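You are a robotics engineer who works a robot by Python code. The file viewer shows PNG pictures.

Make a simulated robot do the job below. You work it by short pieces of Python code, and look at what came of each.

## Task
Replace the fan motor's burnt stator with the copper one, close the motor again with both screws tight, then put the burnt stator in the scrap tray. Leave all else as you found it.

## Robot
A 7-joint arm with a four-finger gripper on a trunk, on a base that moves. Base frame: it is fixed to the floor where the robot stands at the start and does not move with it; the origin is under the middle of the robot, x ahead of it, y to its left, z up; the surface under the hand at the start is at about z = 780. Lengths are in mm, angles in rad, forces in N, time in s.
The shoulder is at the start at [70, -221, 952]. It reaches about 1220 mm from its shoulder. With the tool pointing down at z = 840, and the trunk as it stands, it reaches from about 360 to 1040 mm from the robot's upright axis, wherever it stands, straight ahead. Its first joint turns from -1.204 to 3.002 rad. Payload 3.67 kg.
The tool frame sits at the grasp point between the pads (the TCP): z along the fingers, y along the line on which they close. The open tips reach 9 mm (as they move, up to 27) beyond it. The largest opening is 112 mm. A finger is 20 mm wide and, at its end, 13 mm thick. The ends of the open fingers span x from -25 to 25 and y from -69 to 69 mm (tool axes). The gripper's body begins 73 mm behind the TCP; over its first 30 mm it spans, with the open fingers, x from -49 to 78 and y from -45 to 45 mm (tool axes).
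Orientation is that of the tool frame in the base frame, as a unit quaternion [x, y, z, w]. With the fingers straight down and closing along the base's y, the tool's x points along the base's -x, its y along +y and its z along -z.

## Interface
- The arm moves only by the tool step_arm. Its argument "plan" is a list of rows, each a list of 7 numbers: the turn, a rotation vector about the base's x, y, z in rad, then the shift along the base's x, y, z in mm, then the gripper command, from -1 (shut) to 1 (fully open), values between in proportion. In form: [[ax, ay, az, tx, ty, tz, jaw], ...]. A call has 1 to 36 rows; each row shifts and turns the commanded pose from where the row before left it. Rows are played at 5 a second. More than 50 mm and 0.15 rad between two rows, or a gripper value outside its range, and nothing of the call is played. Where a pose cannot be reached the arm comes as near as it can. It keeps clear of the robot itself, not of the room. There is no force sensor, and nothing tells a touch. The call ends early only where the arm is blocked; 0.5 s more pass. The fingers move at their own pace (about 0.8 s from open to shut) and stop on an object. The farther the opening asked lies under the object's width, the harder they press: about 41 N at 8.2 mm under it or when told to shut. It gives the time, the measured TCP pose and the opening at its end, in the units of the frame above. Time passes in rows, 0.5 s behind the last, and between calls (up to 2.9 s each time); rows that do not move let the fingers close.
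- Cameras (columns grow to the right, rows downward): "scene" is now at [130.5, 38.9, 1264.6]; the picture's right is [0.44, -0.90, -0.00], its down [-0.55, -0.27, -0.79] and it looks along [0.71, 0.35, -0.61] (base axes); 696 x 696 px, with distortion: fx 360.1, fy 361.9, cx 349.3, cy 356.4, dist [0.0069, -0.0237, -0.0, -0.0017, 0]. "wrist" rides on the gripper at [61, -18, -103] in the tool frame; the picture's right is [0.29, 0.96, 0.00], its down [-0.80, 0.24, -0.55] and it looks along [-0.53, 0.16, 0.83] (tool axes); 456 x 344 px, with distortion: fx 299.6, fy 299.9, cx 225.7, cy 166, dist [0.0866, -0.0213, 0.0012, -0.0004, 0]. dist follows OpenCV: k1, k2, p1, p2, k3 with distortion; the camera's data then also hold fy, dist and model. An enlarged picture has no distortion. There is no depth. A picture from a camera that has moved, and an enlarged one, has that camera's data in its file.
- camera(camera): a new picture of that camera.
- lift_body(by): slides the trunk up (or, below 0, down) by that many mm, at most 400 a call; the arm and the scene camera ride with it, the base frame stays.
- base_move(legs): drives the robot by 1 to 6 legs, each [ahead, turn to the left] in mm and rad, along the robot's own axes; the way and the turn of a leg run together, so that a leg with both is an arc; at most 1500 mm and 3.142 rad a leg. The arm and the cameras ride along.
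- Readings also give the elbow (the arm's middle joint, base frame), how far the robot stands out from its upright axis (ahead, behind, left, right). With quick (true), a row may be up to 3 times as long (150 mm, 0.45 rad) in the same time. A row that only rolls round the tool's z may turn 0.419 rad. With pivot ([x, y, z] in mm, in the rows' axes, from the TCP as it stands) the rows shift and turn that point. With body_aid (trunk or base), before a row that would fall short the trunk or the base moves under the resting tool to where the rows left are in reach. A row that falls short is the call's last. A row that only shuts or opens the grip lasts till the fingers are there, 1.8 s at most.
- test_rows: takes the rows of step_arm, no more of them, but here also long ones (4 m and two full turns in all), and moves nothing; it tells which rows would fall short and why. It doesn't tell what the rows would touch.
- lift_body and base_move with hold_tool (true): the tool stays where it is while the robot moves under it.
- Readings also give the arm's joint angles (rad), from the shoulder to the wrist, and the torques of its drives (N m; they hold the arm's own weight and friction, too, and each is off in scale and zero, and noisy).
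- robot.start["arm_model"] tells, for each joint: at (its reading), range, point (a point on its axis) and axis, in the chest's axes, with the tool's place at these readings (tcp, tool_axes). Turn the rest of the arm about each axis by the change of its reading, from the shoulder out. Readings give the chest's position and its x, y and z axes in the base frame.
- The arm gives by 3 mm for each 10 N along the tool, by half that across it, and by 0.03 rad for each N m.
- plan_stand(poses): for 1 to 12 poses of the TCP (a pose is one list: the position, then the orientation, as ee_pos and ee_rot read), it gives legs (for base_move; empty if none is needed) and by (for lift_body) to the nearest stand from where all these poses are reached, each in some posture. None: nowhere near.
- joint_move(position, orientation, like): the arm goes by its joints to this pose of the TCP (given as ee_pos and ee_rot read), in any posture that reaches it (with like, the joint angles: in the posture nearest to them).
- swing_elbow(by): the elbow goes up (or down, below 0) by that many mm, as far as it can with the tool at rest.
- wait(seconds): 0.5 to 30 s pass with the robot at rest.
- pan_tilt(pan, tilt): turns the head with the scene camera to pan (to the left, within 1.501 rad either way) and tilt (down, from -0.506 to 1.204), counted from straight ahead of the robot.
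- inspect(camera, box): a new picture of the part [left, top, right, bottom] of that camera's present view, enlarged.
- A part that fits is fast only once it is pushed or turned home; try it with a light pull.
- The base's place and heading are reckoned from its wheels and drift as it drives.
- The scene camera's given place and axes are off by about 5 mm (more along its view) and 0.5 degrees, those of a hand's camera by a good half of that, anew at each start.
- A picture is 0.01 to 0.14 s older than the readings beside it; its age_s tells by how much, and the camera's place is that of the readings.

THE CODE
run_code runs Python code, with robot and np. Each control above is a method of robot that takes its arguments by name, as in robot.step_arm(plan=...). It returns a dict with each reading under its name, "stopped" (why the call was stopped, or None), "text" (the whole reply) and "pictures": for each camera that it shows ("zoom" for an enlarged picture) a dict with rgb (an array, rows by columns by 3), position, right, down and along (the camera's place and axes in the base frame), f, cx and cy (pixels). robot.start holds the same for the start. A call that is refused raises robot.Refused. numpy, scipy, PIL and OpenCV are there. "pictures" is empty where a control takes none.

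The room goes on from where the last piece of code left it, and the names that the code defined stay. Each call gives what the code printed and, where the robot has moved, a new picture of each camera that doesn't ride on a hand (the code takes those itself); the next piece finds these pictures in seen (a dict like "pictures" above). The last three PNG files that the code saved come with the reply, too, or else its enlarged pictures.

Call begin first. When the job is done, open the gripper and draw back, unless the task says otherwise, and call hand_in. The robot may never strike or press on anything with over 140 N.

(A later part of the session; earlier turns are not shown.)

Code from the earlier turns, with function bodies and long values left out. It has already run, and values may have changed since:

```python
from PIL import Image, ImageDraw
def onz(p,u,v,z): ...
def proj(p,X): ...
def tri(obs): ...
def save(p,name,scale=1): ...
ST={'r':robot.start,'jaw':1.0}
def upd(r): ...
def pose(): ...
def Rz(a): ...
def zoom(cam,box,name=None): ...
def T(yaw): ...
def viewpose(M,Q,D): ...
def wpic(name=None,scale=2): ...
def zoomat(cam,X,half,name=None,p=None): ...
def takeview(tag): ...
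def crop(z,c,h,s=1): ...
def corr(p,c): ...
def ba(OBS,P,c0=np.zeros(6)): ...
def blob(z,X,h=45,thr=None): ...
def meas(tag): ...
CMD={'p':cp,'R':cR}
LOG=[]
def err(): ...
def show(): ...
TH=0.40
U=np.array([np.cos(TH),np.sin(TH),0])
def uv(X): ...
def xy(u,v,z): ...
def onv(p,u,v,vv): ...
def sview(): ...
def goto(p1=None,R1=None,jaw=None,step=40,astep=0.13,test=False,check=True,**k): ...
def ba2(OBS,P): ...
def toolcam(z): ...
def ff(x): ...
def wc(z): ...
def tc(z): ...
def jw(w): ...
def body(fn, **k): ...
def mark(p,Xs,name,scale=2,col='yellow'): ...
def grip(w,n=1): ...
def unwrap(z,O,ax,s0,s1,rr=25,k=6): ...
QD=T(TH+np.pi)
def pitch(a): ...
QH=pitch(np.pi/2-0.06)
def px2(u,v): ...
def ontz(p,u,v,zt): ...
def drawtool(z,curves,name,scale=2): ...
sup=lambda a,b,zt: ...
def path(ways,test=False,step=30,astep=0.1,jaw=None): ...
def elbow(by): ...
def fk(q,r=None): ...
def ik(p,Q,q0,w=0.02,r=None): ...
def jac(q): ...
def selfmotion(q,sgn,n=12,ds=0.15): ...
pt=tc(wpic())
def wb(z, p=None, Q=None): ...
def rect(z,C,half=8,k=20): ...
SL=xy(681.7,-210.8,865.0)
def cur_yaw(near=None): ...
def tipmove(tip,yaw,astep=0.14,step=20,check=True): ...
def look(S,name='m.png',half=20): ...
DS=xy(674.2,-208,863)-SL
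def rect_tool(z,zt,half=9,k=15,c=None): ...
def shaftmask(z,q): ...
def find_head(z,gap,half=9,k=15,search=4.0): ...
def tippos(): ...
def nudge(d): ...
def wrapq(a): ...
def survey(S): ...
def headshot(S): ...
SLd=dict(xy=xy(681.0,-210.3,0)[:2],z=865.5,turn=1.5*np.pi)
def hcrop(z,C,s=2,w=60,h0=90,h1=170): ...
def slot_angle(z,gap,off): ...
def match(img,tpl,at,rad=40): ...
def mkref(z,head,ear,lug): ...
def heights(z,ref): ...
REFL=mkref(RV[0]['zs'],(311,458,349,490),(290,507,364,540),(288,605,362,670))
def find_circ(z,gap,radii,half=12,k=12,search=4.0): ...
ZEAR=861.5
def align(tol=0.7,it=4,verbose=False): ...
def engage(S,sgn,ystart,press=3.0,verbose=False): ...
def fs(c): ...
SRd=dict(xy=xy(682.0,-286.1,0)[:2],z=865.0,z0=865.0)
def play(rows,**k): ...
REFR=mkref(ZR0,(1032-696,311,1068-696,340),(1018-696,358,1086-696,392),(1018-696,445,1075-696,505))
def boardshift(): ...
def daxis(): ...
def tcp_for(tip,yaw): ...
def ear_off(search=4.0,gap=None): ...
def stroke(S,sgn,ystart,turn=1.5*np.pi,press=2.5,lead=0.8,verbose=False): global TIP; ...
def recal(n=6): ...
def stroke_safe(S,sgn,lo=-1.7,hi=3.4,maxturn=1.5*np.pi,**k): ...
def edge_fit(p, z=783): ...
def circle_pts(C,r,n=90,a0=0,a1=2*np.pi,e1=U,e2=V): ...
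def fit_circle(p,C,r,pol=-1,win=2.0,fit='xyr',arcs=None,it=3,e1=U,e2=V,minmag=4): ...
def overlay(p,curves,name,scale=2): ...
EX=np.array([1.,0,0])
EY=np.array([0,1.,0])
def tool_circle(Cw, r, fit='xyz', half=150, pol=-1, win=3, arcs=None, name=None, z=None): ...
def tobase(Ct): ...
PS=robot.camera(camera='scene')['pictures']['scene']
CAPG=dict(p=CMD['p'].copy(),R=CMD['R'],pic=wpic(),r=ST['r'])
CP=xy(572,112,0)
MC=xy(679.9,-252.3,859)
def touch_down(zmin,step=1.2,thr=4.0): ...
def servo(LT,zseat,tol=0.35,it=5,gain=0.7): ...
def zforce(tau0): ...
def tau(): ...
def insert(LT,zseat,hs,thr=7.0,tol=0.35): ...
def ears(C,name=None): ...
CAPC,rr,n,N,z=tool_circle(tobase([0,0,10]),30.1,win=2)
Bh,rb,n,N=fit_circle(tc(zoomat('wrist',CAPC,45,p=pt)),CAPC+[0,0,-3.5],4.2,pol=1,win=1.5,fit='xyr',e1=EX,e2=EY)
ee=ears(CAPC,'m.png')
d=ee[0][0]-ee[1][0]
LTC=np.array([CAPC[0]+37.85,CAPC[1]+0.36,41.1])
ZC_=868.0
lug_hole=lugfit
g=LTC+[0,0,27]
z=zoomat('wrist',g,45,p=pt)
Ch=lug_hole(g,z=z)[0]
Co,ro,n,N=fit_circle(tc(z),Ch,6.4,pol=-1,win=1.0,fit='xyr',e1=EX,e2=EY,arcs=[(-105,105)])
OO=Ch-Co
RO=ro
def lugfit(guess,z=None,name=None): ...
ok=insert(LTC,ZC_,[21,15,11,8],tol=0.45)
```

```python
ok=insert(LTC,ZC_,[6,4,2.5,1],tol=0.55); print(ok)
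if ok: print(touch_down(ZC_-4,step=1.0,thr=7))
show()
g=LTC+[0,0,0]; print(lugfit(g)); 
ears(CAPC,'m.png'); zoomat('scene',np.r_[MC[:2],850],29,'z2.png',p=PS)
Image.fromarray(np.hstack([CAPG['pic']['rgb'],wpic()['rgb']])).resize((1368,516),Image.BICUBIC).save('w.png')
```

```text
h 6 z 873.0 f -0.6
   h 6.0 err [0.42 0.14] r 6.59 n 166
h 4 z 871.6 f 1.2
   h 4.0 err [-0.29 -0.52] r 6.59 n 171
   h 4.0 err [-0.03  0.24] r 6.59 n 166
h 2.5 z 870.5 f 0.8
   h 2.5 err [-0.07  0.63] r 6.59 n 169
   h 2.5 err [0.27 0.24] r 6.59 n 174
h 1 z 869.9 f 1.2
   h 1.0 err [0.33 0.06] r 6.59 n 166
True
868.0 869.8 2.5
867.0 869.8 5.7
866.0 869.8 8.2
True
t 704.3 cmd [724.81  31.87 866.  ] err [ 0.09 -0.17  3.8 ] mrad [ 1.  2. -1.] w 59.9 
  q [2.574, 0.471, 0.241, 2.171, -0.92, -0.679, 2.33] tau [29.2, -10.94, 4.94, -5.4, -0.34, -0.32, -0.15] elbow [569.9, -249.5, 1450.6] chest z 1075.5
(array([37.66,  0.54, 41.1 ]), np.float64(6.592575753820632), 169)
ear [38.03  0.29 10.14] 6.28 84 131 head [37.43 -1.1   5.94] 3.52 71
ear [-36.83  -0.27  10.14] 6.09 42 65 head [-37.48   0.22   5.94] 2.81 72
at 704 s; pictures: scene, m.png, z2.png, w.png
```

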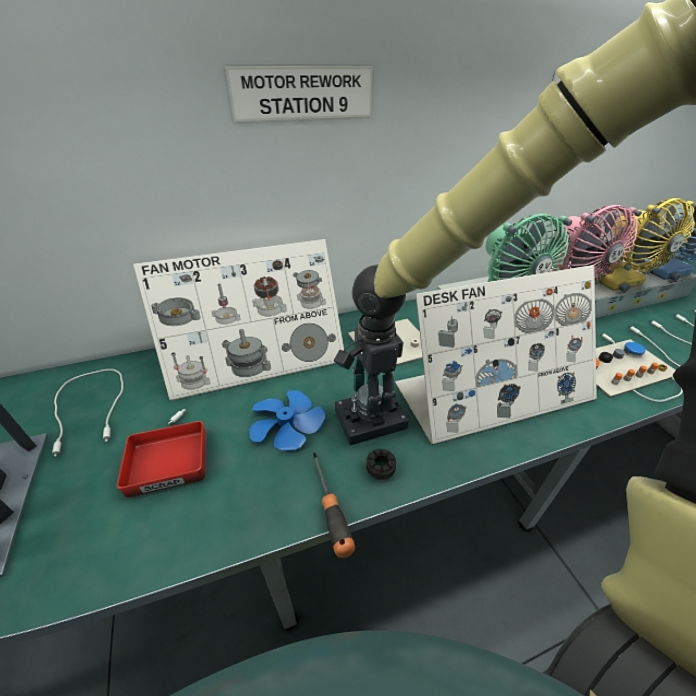

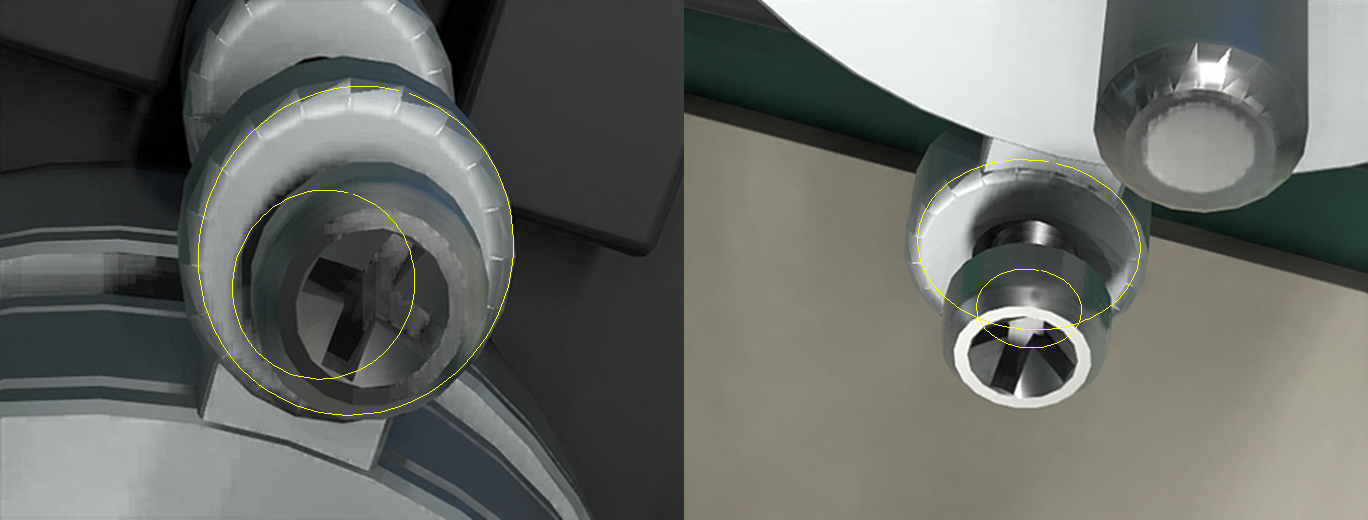

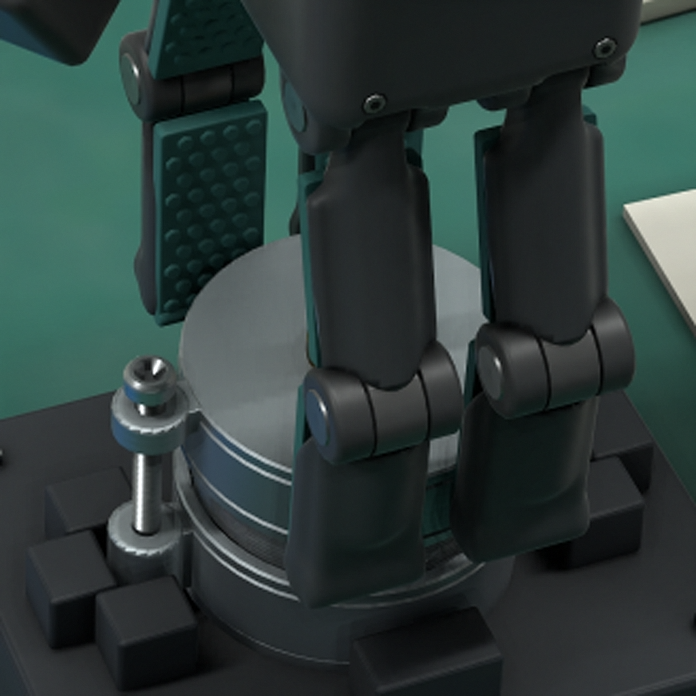

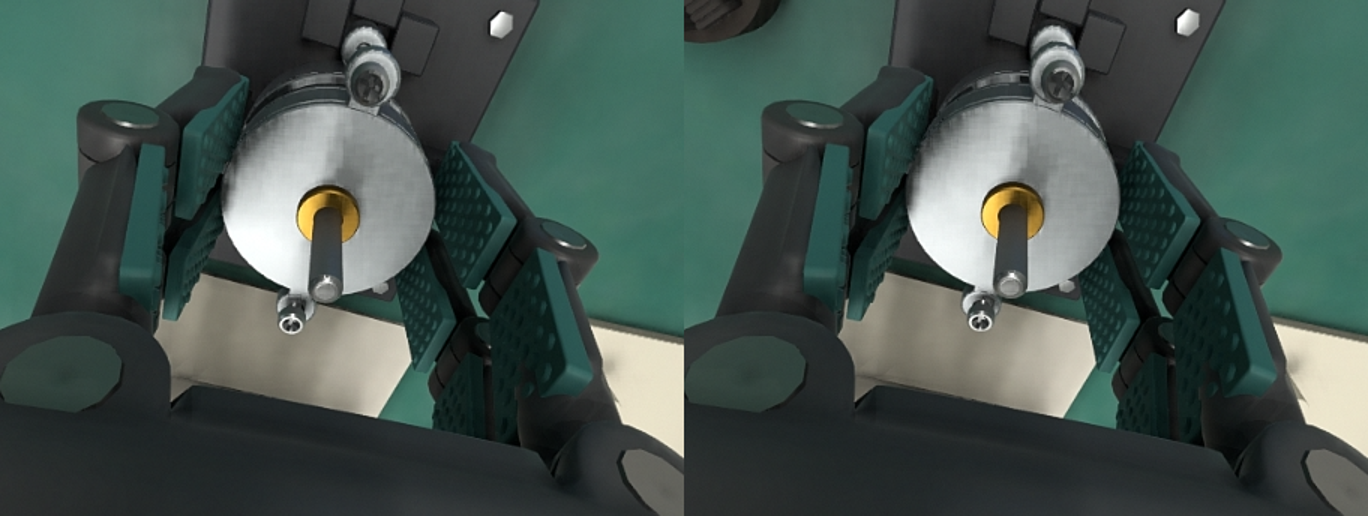

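```python
nudge([0,0,2.5]); print(grip(63),grip(80))
goto(CMD['p']+[0,0,25],step=5); goto(CMD['p']+[0,0,50],step=15); goto(xy(640,-130,990),T(-0.4)); show()
PS=robot.camera(camera='scene')['pictures']['scene']
def heights(z,ref,rad=45):
    d={};sc={}
    for k in ('lug','ear','head'):
        tpl,o=ref[k]; at=o+[z['cx'],z['cy']]
        m,s=match(z['rgb'],tpl,at+(d['lug'] if k!='lug' else 0),rad=dict(lug=70,ear=18,head=40)[k]); d[k]=m-at; sc[k]=s
    ppm=abs((proj(z,SL+DS+[0,0,1])-proj(z,SL+DS))[1])
    return dict(head=round(float(-(d['head']-d['lug'])[1]/ppm),2),hx=round(float((d['head']-d['lug'])[0]/5.7),2),ear=round(float(-(d['ear']-d['lug'])[1]/ppm),2),ex=round(float((d['ear']-d['lug'])[0]/5.7),2),q=[round(float(sc[k]),2) for k in ('head','ear','lug')])
print(heights(headshot(SLd),REFL),heights(headshot(SRd),REFR))
z=zoomat('scene',xy(675,-245,858),29,'z1.png',p=PS)
```

```text
62.7 80.0
t 710.4 cmd [640.1  129.49 990.  ] err [-0.8   1.91 -0.4 ] mrad [ 1. -6.  6.] w 80.0 
  q [2.644, 0.501, 0.606, 2.206, -0.869, -0.949, 1.803] tau [29.64, -7.92, 10.88, -9.47, 0.09, -0.06, -0.17] elbow [544.5, -263.4, 1470.5] chest z 1074.9
{'head': 3.77, 'hx': 0.27, 'ear': -0.17, 'ex': 0.96, 'q': [0.91, 0.96, 0.94]} {'head': 4.05, 'hx': 0.45, 'ear': -0.13, 'ex': 0.69, 'q': [0.8, 0.97, 0.95]}
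at 710 s; pictures: scene, z1.png
```

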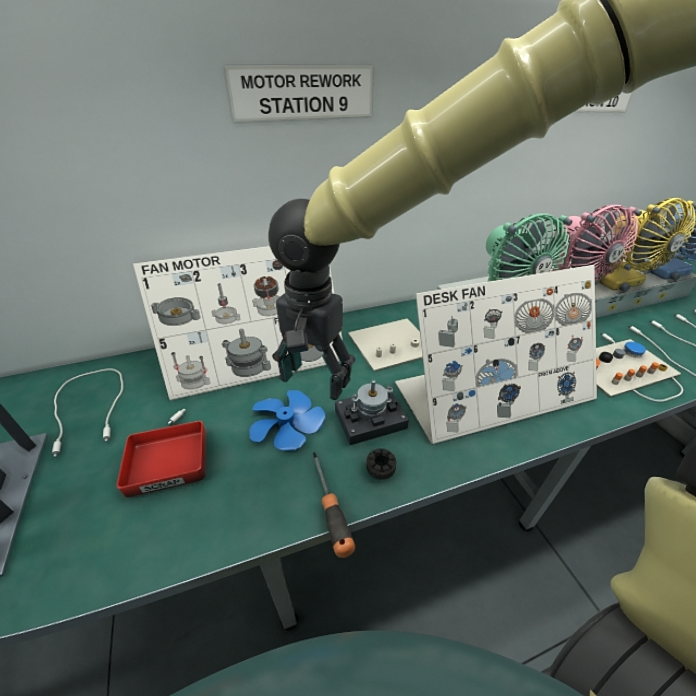

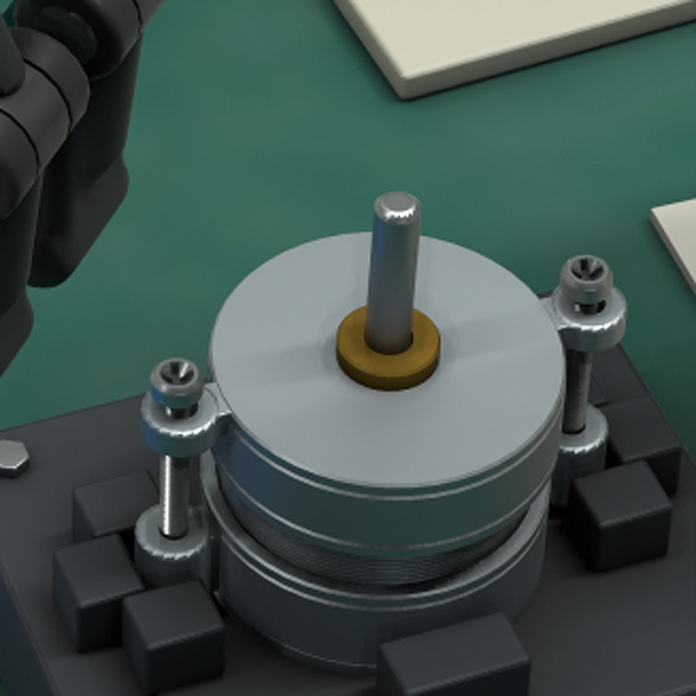

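```python
goto(xy(620,-80,1030),T(2.4),jaw=jw(56)); show()
upd(robot.pan_tilt(pan=0.0,tilt=0.656))
r=body(robot.base_move,legs=[[-310,0]]); LOG.clear()
goto(xy(400,-60,1030),T(3.0)); goto(xy(470,-50,1030),QD); goto(xy(500,-20,1030),pitch(0.45)); show()
recal(3)
path([(xy(510,-10,980),pitch(0.9)),(xy(510,-40,910),pitch(1.3)),(xy(460,-110,875),pitch(1.45))]); show()
H1=wpic(); 
goto(xy(440,-110,845),QH); show(); H2=wpic(); 
Image.fromarray(np.hstack([H1['rgb'],H2['rgb']])).resize((1824,688),Image.BICUBIC).save('w.png'); print(edge_fit(wc(H2)).T)
```

```text
t 715.2 cmd [ 602.21  167.75 1030.  ] err [-0.01 -1.55  0.8 ] mrad [1. 2. 5.] w 56.1 
  q [2.3, 0.695, 1.148, 2.197, -1.073, -1.337, -0.679] tau [32.52, -8.22, 14.83, -8.15, 0.01, 0.14, -0.04] elbow [641.1, -303.6, 1348.3] chest z 1076.7
[-221.3, -95.7, 0.393] [-222.0, -92.2, 1076.8]
t 723.3 cmd [ 468.32  176.29 1030.  ] err [-2.12  0.01 -0.4 ] mrad [4. 2. 4.] w 56.1 
  q [2.126, 0.536, 1.22, 1.937, -1.588, -1.253, -1.765] tau [42.69, -4.69, 17.58, -7.08, -0.68, 0.16, -0.04] elbow [384.8, -338.1, 1309.3] chest z 1075.3
recal [-2.03 -0.52  0.  ] [ 1.12 -1.44 -3.2 ] sd [3.47 3.55 1.3 ] 3
t 726.9 cmd [466.52  77.82 875.  ] err [-1.52  0.58 -3.3 ] mrad [5. 3. 6.] w 56.1 
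  q [2.292, -0.264, 0.152, 2.335, -2.869, -1.501, 0.08] tau [36.75, 6.22, -2.16, -1.59, 0.09, -1.66, -0.13] elbow [241.6, 13.0, 1380.5] chest z 1076.7
t 727.8 cmd [448.1   70.03 845.  ] err [-1.2   1.17 -3.  ] mrad [4. 3. 3.] w 56.1 
  q [2.18, -0.243, 0.162, 2.332, -2.864, -1.676, 0.054] tau [39.41, 4.12, -1.33, 0.14, 0.06, -1.71, -0.03] elbow [277.2, 11.7, 1330.8] chest z 1075.7
[[-185.   -170.   -155.   -140.   -125.   -110.    -95.    -80.    -65.    -50.    -35.    -20.  ]
 [ 469.    501.75  480.    480.75  482.25  471.    470.5   481.25  481.5   469.25  506.5   481.  ]
 [  65.     55.     87.    177.    174.    183.    111.    178.     61.     91.     85.    180.  ]]
at 728 s; pictures: scene, w.png
```

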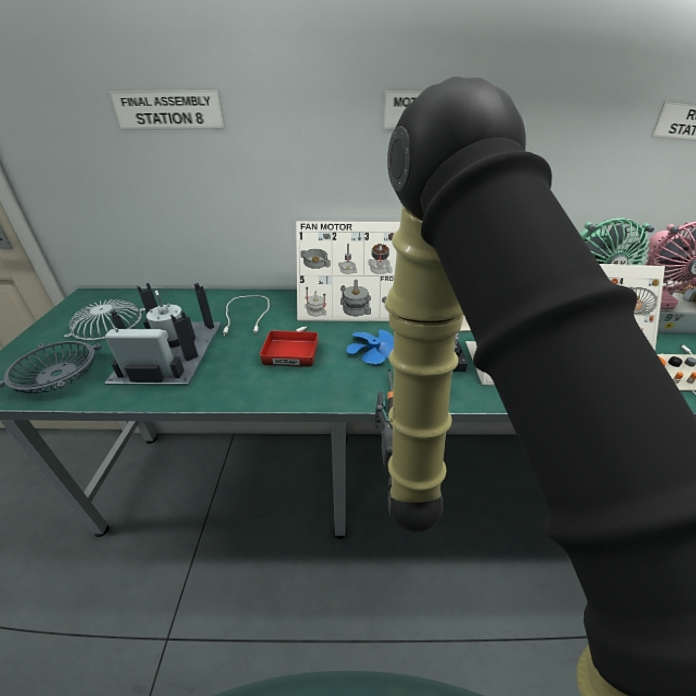

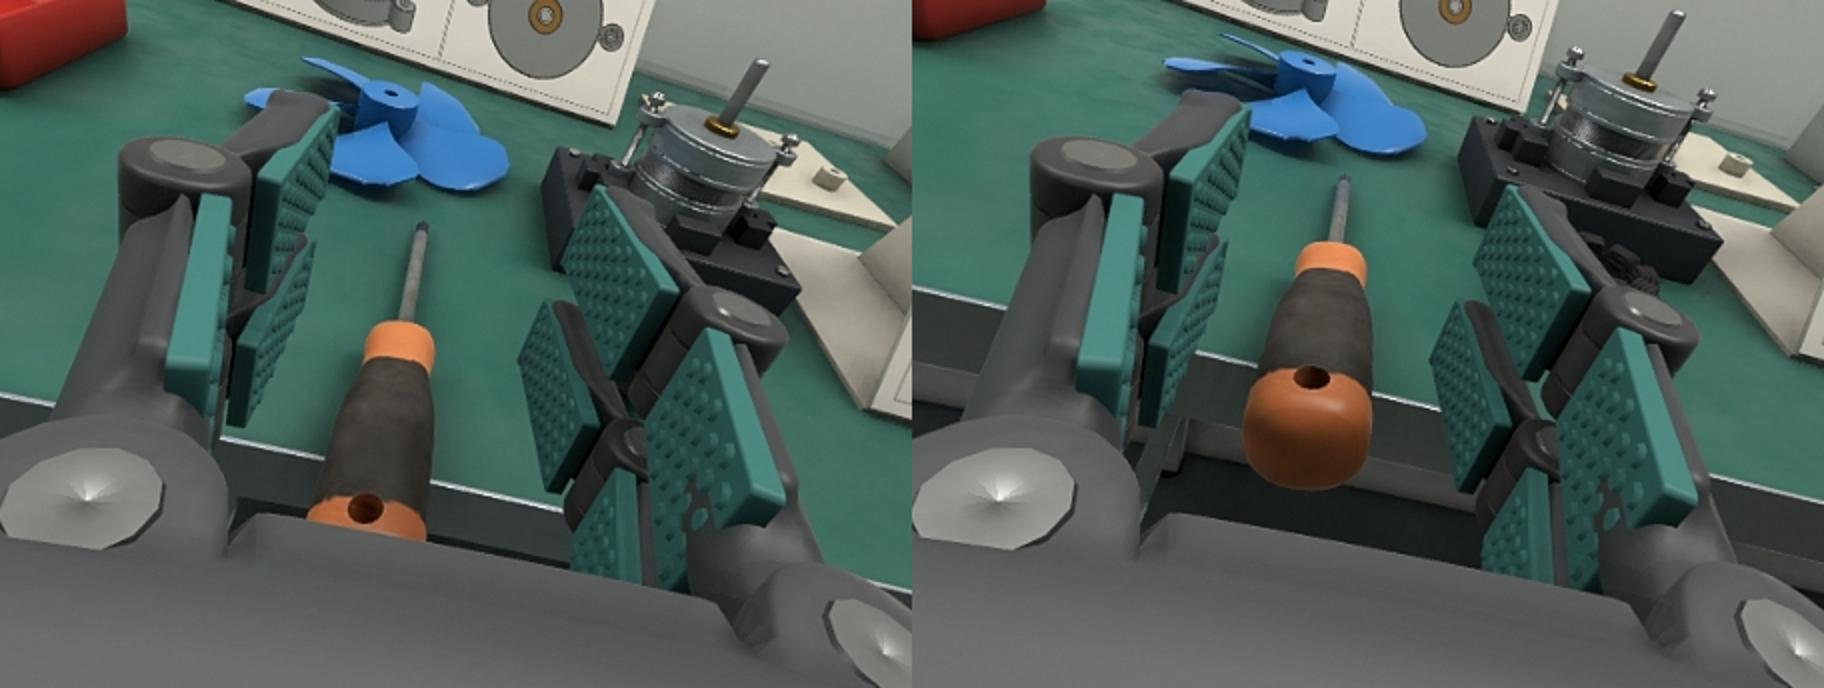

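```python
recal(2)
a,b=wc(H1),wc(H2)
hs=[uv(onz(a,*px2(366,508),813)),uv(onz(b,*px2(399,377),813))]; ts=[uv(onz(a,*px2(423,222),787.8)),uv(onz(b,*px2(432,173),787.8))]
print(hs,ts,uv(tri([(a,*px2(366,508)),(b,*px2(399,377))])[0]))
h=np.mean(hs,0); t=np.mean(ts,0); vb=h[1]-3.3; ang=np.arctan2(t[1]-vb,t[0]-h[0]); print(vb,ang)
QG=Rz(ang)*pitch(np.pi/2-0.064)
goto(xy(445,vb,825),QG,jaw=jw(50),step=15); goto(xy(446,vb,802),step=10); goto(xy(449,vb,797.5),step=4); show()
z=zoomat('wrist',[0,0,50],110,p=pt); drawtool(tc(z),[sup(15.5,16.5,-2),sup(15.5,16.5,37),[[0,0,-14]],[[0,0,187]]],'z1.png'); print(edge_fit(wc(wpic())).T, uv(pose()[0]))
```

```text
recal [-1.36  0.88 -3.15] [ 5.03 -0.86  5.26] sd [1.76 0.15 0.2 ] 2
[array([ 448.76, -107.41,  813.  ]), array([ 447.41, -107.69,  813.  ])] [array([ 635.13, -113.6 ,  787.8 ]), array([ 635.85, -113.43,  787.8 ])] [ 450.53 -107.86  810.25]
-110.85274742585794 -0.014207472323671507
t 730.5 cmd [456.72  72.75 797.5 ] err [ 1.88 -0.15  3.  ] mrad [-1. -4. -7.] w 50.2 
  q [2.086, -0.248, 0.143, 2.262, -2.841, -1.696, 0.049] tau [40.08, 4.71, -0.98, 0.18, 0.12, -1.8, -0.01] elbow [298.9, 25.4, 1292.6] chest z 1077.3
[[-230.   -215.   -200.   -185.   -170.   -155.   -140.   -125.   -110.    -95.    -80.    -65.    -50.    -35.  ]
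 [ 480.5   480.75  509.5   480.    498.    455.    505.5   487.75  493.75  483.    465.    461.75  507.25  481.75]
 [ 167.    190.     93.     54.     57.     50.     64.    239.    237.    127.     66.     82.    108.    163.  ]] [ 450.67 -111.72  800.5 ]
at 730 s; pictures: scene, z1.png
```

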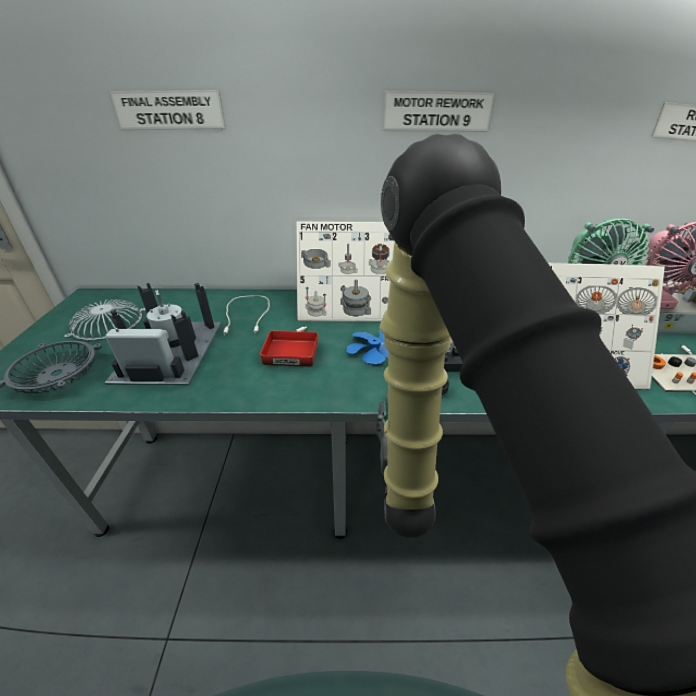

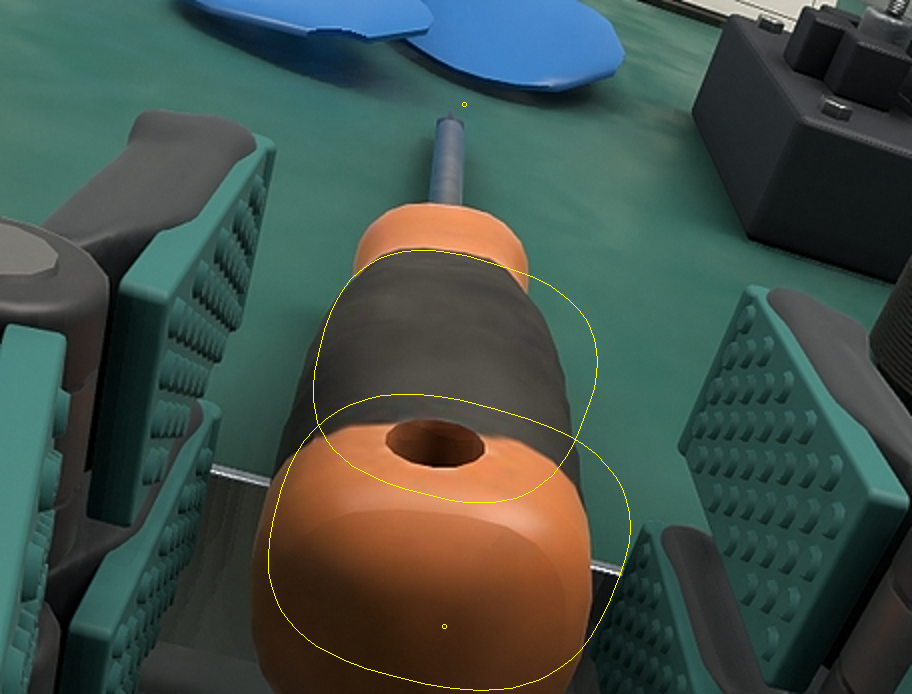

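```python
zt=tc(z)
hN=ontz(zt,*px2(435,443),-3); hR=ontz(zt,*px2(460,411),-3); tN=ontz(zt,*px2(451,117),187); print(hN,hR,tN)
d=(hN-hR); d[2]=0
nudge(CMD['R'].apply(d)+U*0.5); show()
z=zoomat('wrist',[0,0,50],110,p=pt); drawtool(tc(z),[sup(15.5,16.5,-2),sup(15.5,16.5,37),[[0,0,-14]],[[0,0,187]]],'z1.png'); print(uv(pose()[0]))
```

```text
[11.29 -4.38 -3.  ] [14.89 -3.13 -3.  ] [ -3.45  -2.16 187.  ]
t 730.9 cmd [456.5   74.01 793.9 ] err [1.7  0.29 2.5 ] mrad [-3. -3. -9.] w 50.2 
  q [2.079, -0.251, 0.145, 2.257, -2.838, -1.698, 0.049] tau [40.62, 4.22, -0.99, 0.66, 0.23, -1.78, -0.1] elbow [298.1, 23.7, 1288.3] chest z 1077.3
[ 450.96 -110.    796.4 ]
at 731 s; pictures: scene, z1.png
```

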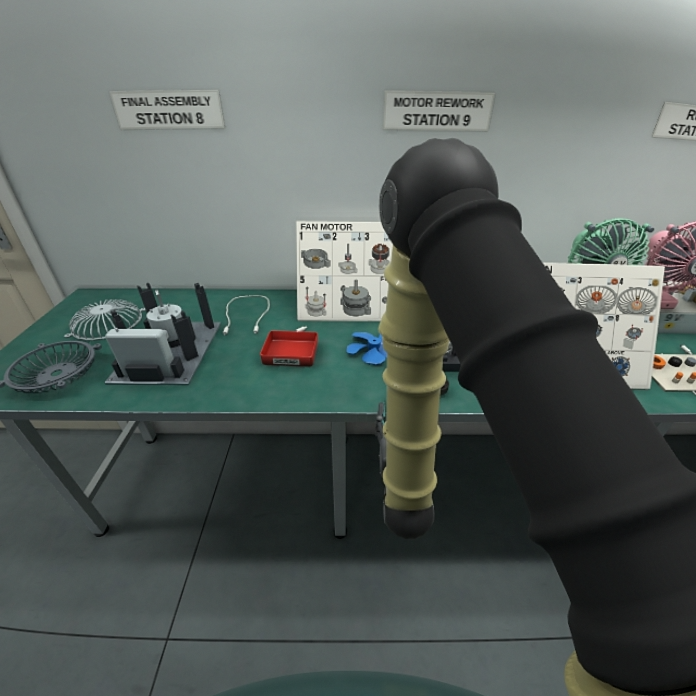

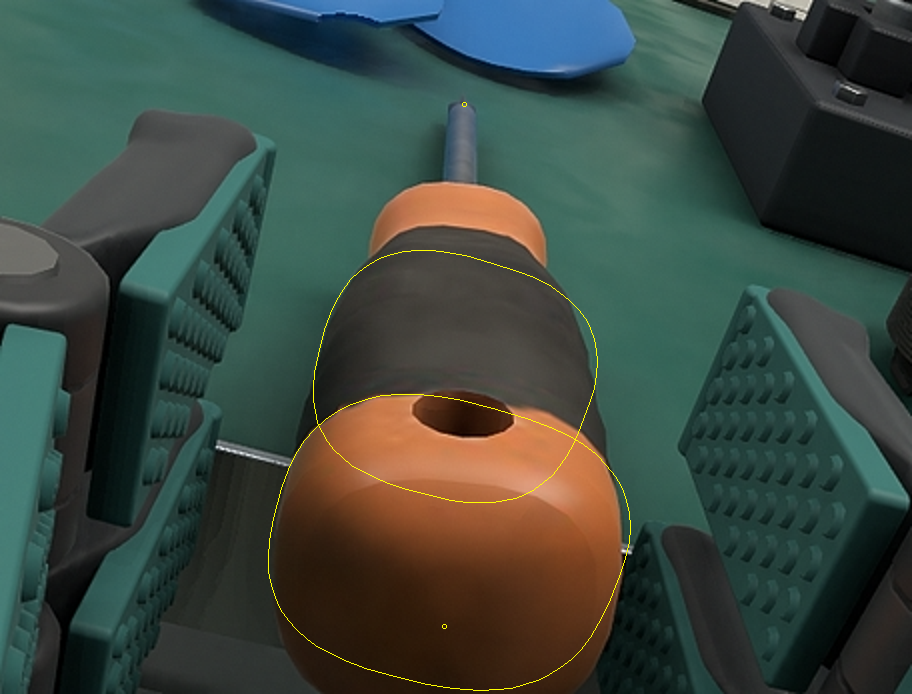

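```python
print(grip(40),grip(30),grip(0)); show(); GRASP3=(CMD['p'].copy(),CMD['R'])
goto(CMD['p']+[0,0,15],step=5); show()
z=zoomat('wrist',[0,0,50],110,p=pt); drawtool(tc(z),[sup(15.5,16.5,-2),sup(15.5,16.5,37),[[0,0,-14]],[[0,0,187]]],'z1.png')
assert ST['r']['gripper_width']>28
path([(xy(470,-110,870),pitch(1.45)),(xy(510,-40,910),pitch(1.3)),(xy(510,-10,980),pitch(0.9))]); show()
elbow(-60)
path([(xy(500,-20,1060),pitch(0.45)),(xy(470,-50,1090),QD)]); show()
goto(xy(320,-80,1110),T(TH+1.2)); show()
z=zoomat('wrist',[0,0,50],110,p=pt); drawtool(tc(z),[sup(15.5,16.5,-2),sup(15.5,16.5,37),[[0,0,-14]],[[0,0,187]]],'z2.png')
```

```text
39.9 32.2 31.4
t 732.9 cmd [456.5   74.01 793.9 ] err [ 0.7  -0.21  2.7 ] mrad [-1. -5. -7.] w 31.4 
  q [2.077, -0.251, 0.143, 2.257, -2.84, -1.698, 0.051] tau [39.54, 4.34, -1.11, 0.87, 0.14, -1.48, -0.04] elbow [298.8, 25.7, 1286.7] chest z 1077.3
t 733.9 cmd [456.5   74.01 808.9 ] err [ 2.7  -0.01  2.4 ] mrad [-0. -4. -8.] w 31.4 
  q [2.114, -0.25, 0.148, 2.272, -2.84, -1.677, 0.051] tau [39.21, 3.97, -0.89, 0.09, 0.21, -2.05, -0.05] elbow [290.6, 22.4, 1303.0] chest z 1077.3
t 736.5 cmd [473.64 189.39 980.  ] err [1.06 3.11 2.  ] mrad [-2. -4. -6.] w 31.4 
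  q [2.66, -0.143, 0.394, 2.117, -2.309, -0.499, -0.559] tau [33.98, 9.77, 0.27, -11.06, -0.34, -1.34, 0.0] elbow [139.9, -86.7, 1518.2] chest z 1078.1
t 738.2 cmd [473.64 189.39 980.  ] err [0.56 3.01 2.4 ] mrad [-5. -4. -0.] w 31.4 
  q [2.47, 0.19, 0.649, 2.119, -2.18, -0.82, -0.977] tau [38.19, 1.65, 8.98, -10.07, -0.79, -0.91, 0.02] elbow [271.8, -214.2, 1464.0] chest z 1077.8
t 740.6 cmd [ 452.37  136.97 1090.  ] err [ 0.93 -0.17  1.8 ] mrad [-4. -1.  9.] w 31.4 
  q [2.435, 0.394, 0.869, 1.724, -0.805, -1.267, -2.243] tau [40.66, -3.51, 13.67, -12.35, -0.03, 0.01, -0.06] elbow [303.7, -303.9, 1436.4] chest z 1078.4
t 744.0 cmd [ 325.89   50.93 1110.  ] err [ 2.61 -1.23  2.  ] mrad [-4.  4. -1.] w 31.4 
  q [2.923, 0.194, 0.463, 2.066, -0.321, -0.991, -0.606] tau [24.99, 0.11, 4.89, -14.58, 0.04, 0.01, -0.06] elbow [91.3, -292.3, 1573.7] chest z 1078.7
at 744 s; pictures: scene, z1.png, z2.png
```

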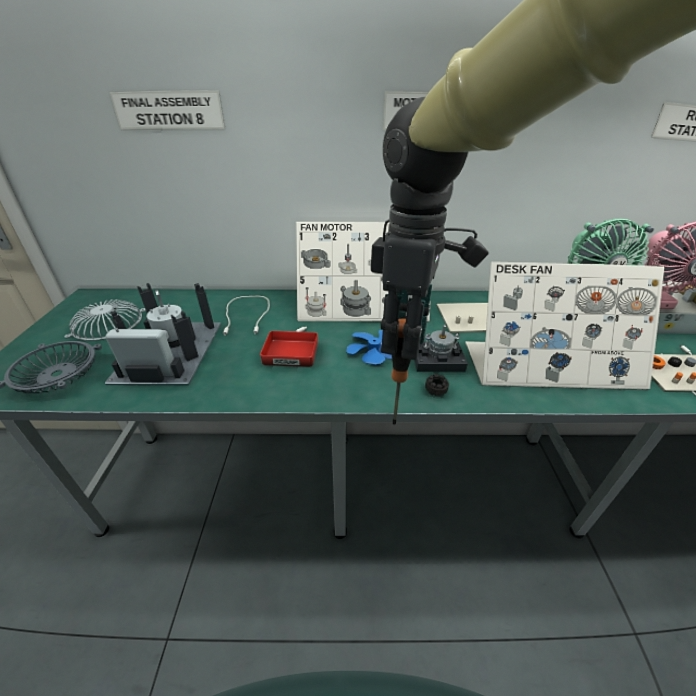

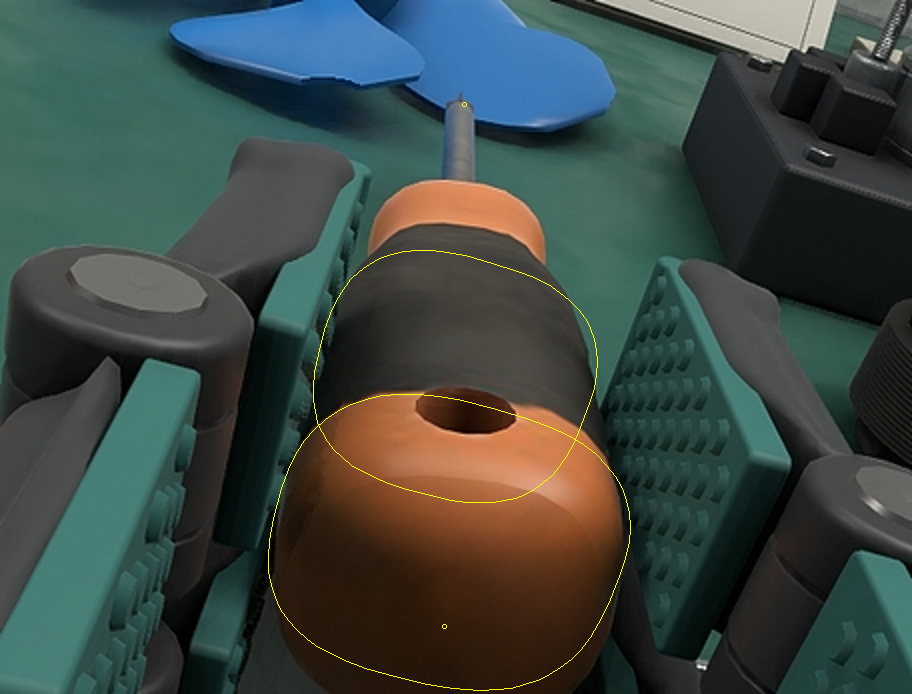

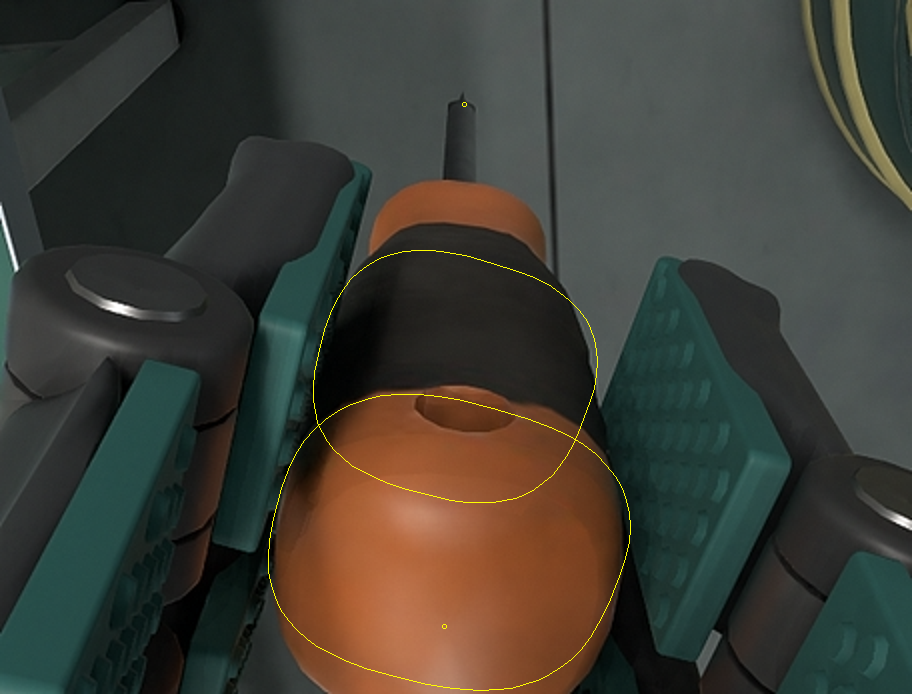

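```python
u0=uv(ST['r']['chest position'])[0]
r=body(robot.base_move,legs=[[float(81-u0),0]]); LOG.clear()
upd(robot.pan_tilt(pan=-0.35,tilt=0.70)); show()
TIP=np.array([0.5,-0.7,187.5]); ST['yaw']=1.6
for y,pp in [(1.2,xy(660,-170,925)),(0.8,xy(681,-211,920)),(0.0,xy(681,-211,910)),(0.4,xy(681,-211,905))]: tipmove(pp,y); show()
recal(4)
tipmove(xy(681,-211,900),0.4)
PS=robot.camera(camera='scene')['pictures']['scene']
zw=zoomat('wrist',TIP+[0,0,15],38,p=pt); drawtool(tc(zw),[[TIP+[0,0,-4]]],'z1.png'); ZB2=zoomat('scene',xy(675,-235,870),35,'z2.png',p=PS)
print(ear_off(11)[:2])
```

```text
[75.2, 29.0, 0.385] [76.6, 30.3, 1077.2]
t 747.4 cmd [ 626.6  168.2 1112.5] err [0.3 2.  0.3] mrad [ 1.  1. -0.] w 31.4 
  q [2.922, 0.194, 0.463, 2.066, -0.321, -0.991, -0.607] tau [25.23, -0.45, 4.31, -14.66, 0.03, 0.12, -0.05] elbow [390.1, -174.0, 1570.4] chest z 1077.2
t 749.5 cmd [ 674.14  100.37 1112.5 ] err [ 0.66  2.53 -0.9 ] mrad [2. 2. 1.] w 31.4 
  q [2.958, 0.204, 0.283, 2.065, -0.288, -0.972, -0.405] tau [25.31, -3.53, 4.14, -14.51, 0.06, 0.1, -0.08] elbow [377.4, -191.7, 1574.9] chest z 1077.6
t 750.6 cmd [ 709.42   70.78 1107.5 ] err [ 2.58  4.02 -1.3 ] mrad [ 0. -3.  4.] w 31.4 
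  q [2.951, 0.145, 0.154, 2.028, -0.202, -0.951, -0.176] tau [26.94, -3.53, 2.39, -14.45, -0.03, 0.16, -0.1] elbow [373.7, -160.0, 1576.0] chest z 1077.2
t 752.2 cmd [ 709.37   70.79 1097.5 ] err [ 2.73  3.21 -0.7 ] mrad [-0. -1. -2.] w 31.4 
  q [2.957, -0.051, 0.016, 2.039, 0.063, -0.911, 0.37] tau [26.38, 1.13, -1.88, -14.01, -0.07, 0.16, -0.04] elbow [334.8, -78.5, 1582.2] chest z 1076.9
t 753.4 cmd [ 709.39   70.78 1092.5 ] err [ 0.81  2.12 -1.5 ] mrad [1. 0. 3.] w 31.4 
  q [2.946, 0.063, 0.094, 2.044, -0.096, -0.906, 0.119] tau [26.69, -1.79, 0.77, -14.52, 0.09, 0.12, -0.04] elbow [361.2, -125.5, 1576.9] chest z 1076.5
recal [ 1.69  2.97 -1.1 ] [-0.5  -1.33 -1.34] sd [1.68 0.76 2.17] 4
(array([-1.61, -4.59,  0.  ]), 122.85566711425781)
at 754 s; pictures: scene, z1.png, z2.png
```

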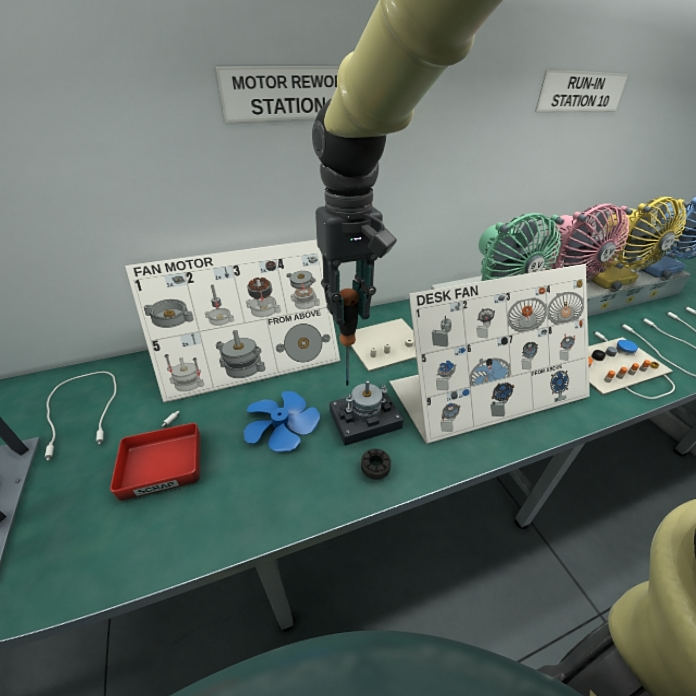

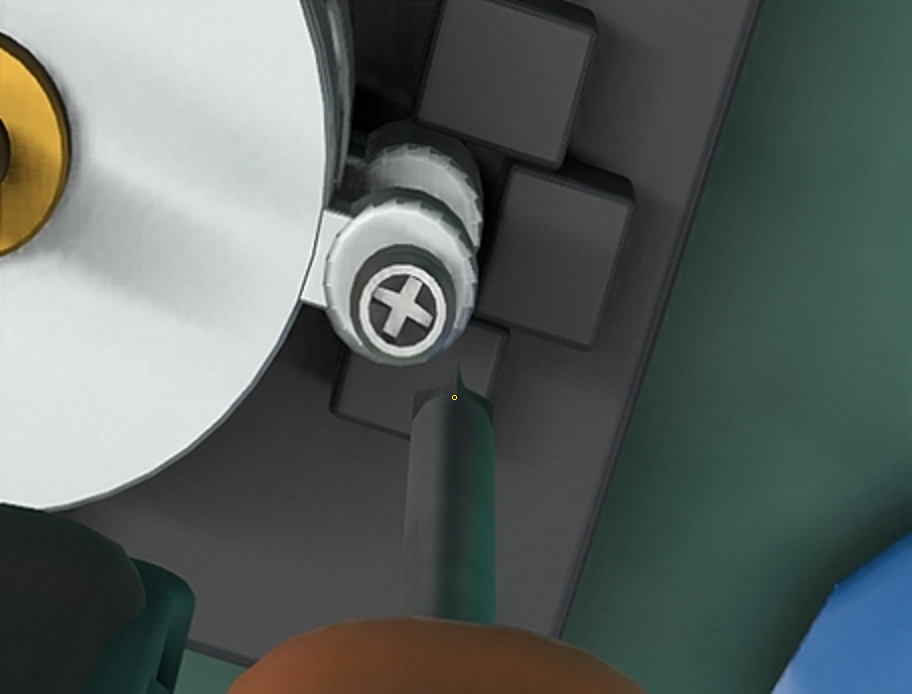

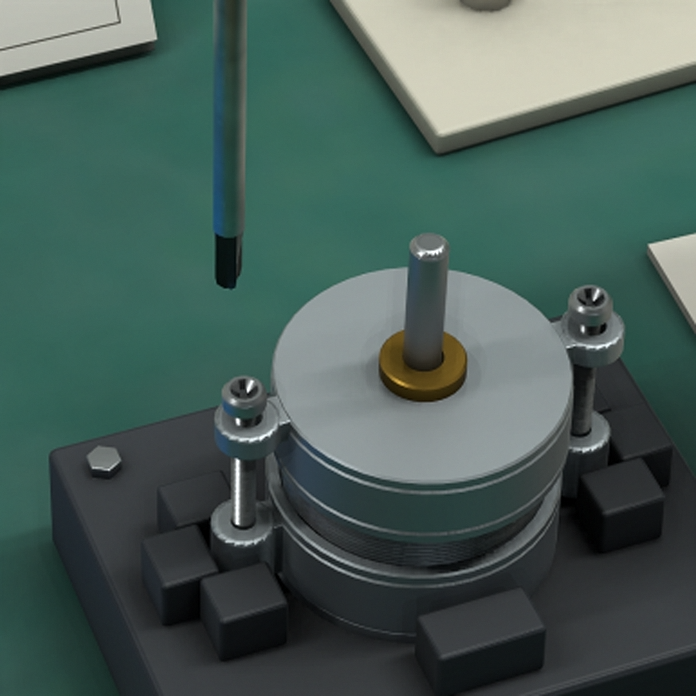

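```python
zt=tc(zw); c=ontz(zt,*px2(454,405),184); f=ontz(zt,*px2(459,363),184); l=ontz(zt,*px2(415,398),184); r_=ontz(zt,*px2(494,408),184)
print(c,np.degrees(np.arctan2((f-c)[1],(f-c)[0])),np.degrees(np.arctan2((r_-l)[1],(r_-l)[0]))-90)
BLADE=np.radians(9.0); TIP=np.array([c[0]+0.1,c[1]-0.35,187.5])
o=ear_off(11)[0]; X=tippos()+CMD['R'].apply(o); print(uv(X))
SLd=dict(xy=X[:2].copy(),z=869.0,z0=865.0,ref=REFL,turn=0)
tipmove(np.r_[SLd['xy'],884],0.4); print(ear_off()[:2]); sv=survey(SLd); print({k:v for k,v in sv.items() if k!='vis'}); SLd['slot']=sv['yaw']
zs=zoomat('scene',np.r_[SLd['xy'],858]+DS,12,p=PS); print(heights(zs,REFL))
HS=[zs]
ims=[stroke_safe(SLd,-1,verbose=True)]
Image.fromarray(np.hstack(ims)).save('m.png')
Image.fromarray(np.hstack([hcrop(z,np.r_[SLd['xy'],865],w=90,h0=90) for z in HS[-5:]])).save('m2.png')
```

```text
[ -0.15  -0.53 184.  ] -9.24092974700552 -9.851652871682717
[ 682.54 -215.56  899.99]
(array([ 0.26, -0.05,  0.  ]), 111.98715209960938)
{'off': array([-0.4 ,  0.27,  0.  ]), 'score': 227.85427856445312, 'yaw': np.float64(0.047272125934058495), 'amp': np.float64(0.5786084182636184)}
{'head': 3.67, 'hx': -0.18, 'ear': -0.3, 'ex': 0.55, 'q': [0.93, 0.97, 0.94]}
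  align [ 0.84 -1.52] 113
  align [ 0.92 -0.52] 108
  align [ 0.67 -0.86] 113
  align [0.17 0.06] 112
  TIP [  1.15  -0.53 187.5 ]
y0 3.19 seat [0.33 0.5 ] z 866.5 | end [1.5  0.43] z 864.9 tq -0.17 | total -0.75 {'head': 3.11, 'hx': -0.2, 'ear': -0.32, 'ex': 0.52, 'q': [0.95, 0.96, 0.97]} d [0.91 1.21]
at 772 s; pictures: scene, m.png, m2.png
```

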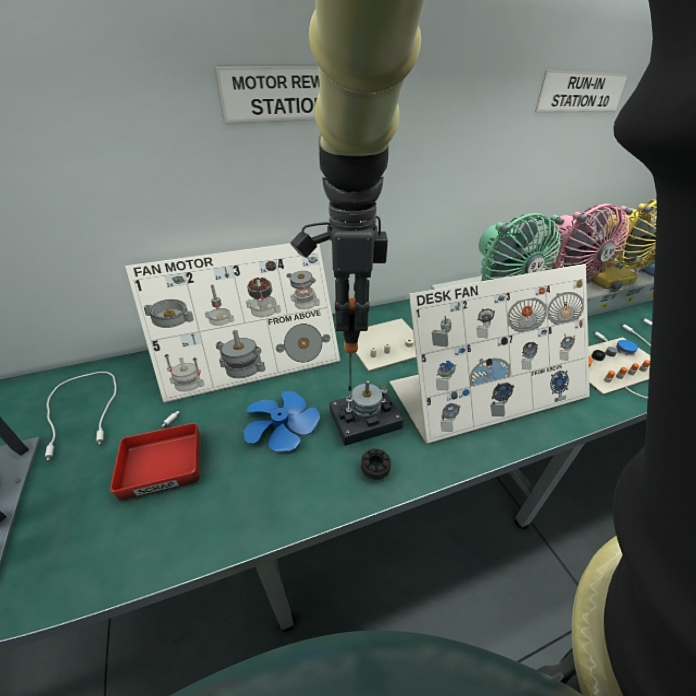

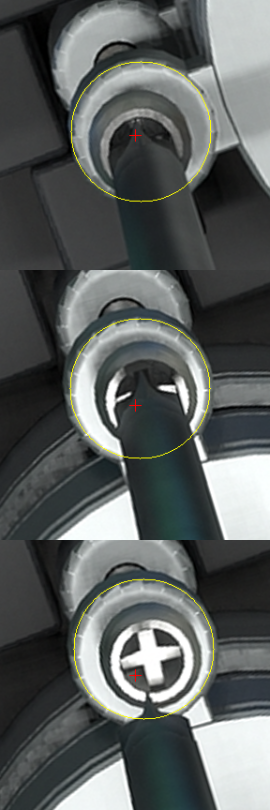

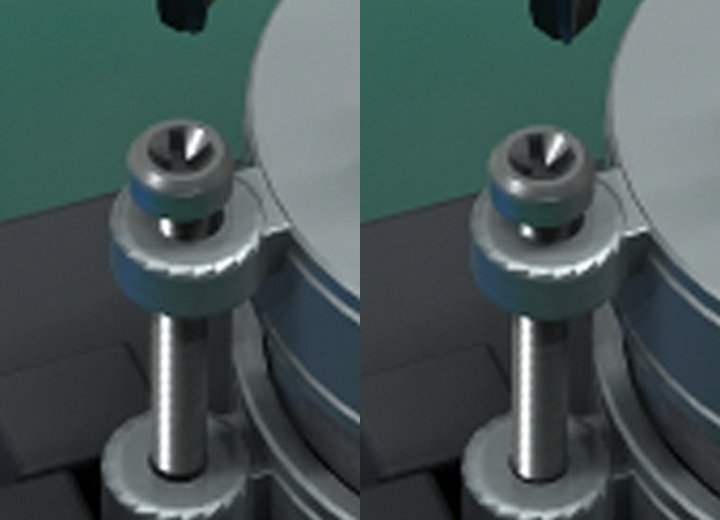

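```python
TIP=np.array([0.3,-0.7,187.5]); TIPTOL=2.0
def stroke(S,sgn,ystart,turn=1.5*np.pi,press=2.5,lead=0.8,verbose=False):
    global TIP
    y0,zs,o,ze,vis=engage(S,sgn,ystart,press,verbose)
    dz=sgn*lead*turn/(2*np.pi)
    tipmove(np.r_[S['xy'],zs+dz],y0+sgn*turn,astep=0.13); tq=ST['r']['joint torques'][6]; e1=err()
    o1,s1,vis1,_=ear_off(5,gap=S['z']+dz-4-ZEAR)
    S['turn']=S.get('turn',0)+sgn*turn; S['slot']=cur_yaw()-sgn*0.06
    tipmove(np.r_[S['xy'],S['z']+13],cur_yaw(),step=6)
    if np.linalg.norm(o1)>TIPTOL and s1>60: TIP=TIP+0.6*o1; print('  TIP',TIP)
    HS.append(headshot(S)); h=heights(HS[-1],S['ref']); S['z']=S['z0']+h['head'] if h['q'][0]>0.75 else S['z']+dz; S['h']=h
    vis2=ear_off()[2]
    print(f"y0 {y0:.2f} seat {o[:2]} z {ze:.1f} | end {o1[:2]} z {zs+dz+e1[0][2]:.1f} tq {tq} | total {S['turn']/2/np.pi:.2f}",h,'d',S[('d',sgn)])
    return np.vstack([vis,vis1,vis2])
SLd['xy']=SLd['xy']+0.5*SLd[('d',-1)]; SLd[('d',-1)]*=0.5
ims=[]
for i in range(4):
    if SLd['h']['head']<0.9 if 'h' in SLd else False: break
    ims.append(stroke_safe(SLd,-1))
Image.fromarray(np.hstack(ims)).save('m.png')
Image.fromarray(np.hstack([hcrop(z,np.r_[SLd['xy'],865],w=70,h0=70) for z in HS[-4:]])).save('m2.png')
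```

```text
TIP [  1.75  -0.3  187.5 ]
y0 3.25 seat [-0.42 -1.  ] z 868.8 | end [2.41 0.67] z 864.9 tq -0.15 | total -1.50 {'head': 2.46, 'hx': -0.18, 'ear': -0.27, 'ex': 0.53, 'q': [0.98, 0.97, 0.99]} d [0.91 1.64]
  TIP [  4.14  -0.59 187.5 ]
y0 3.31 seat [-1.    1.25] z 868.1 | end [ 3.99 -0.5 ] z 867.1 tq -0.09 | total -2.25 {'head': 2.52, 'hx': 0.39, 'ear': -0.13, 'ex': 0.57, 'q': [0.56, 0.96, 0.99]} d [1.   3.64]
  TIP [  6.83  -1.54 187.5 ]
y0 3.37 seat [-0.42 -0.58] z 867.5 | end [ 4.48 -1.58] z 868.3 tq -0.11 | total -3.00 {'head': 2.44, 'hx': 0.44, 'ear': -0.21, 'ex': 0.53, 'q': [0.49, 0.97, 0.99]} d [0.87 4.07]
  TIP [  9.82  -3.04 187.5 ]
y0 1.86 seat [0.67 0.  ] z 867.6 | end [ 4.99 -2.5 ] z 866.1 tq -0.07 | total -3.57 {'head': 2.48, 'hx': -0.26, 'ear': -0.2, 'ex': 0.43, 'q': [0.97, 0.96, 0.99]} d [0.61 3.9 ]
at 844 s; pictures: scene, m.png, m2.png
```

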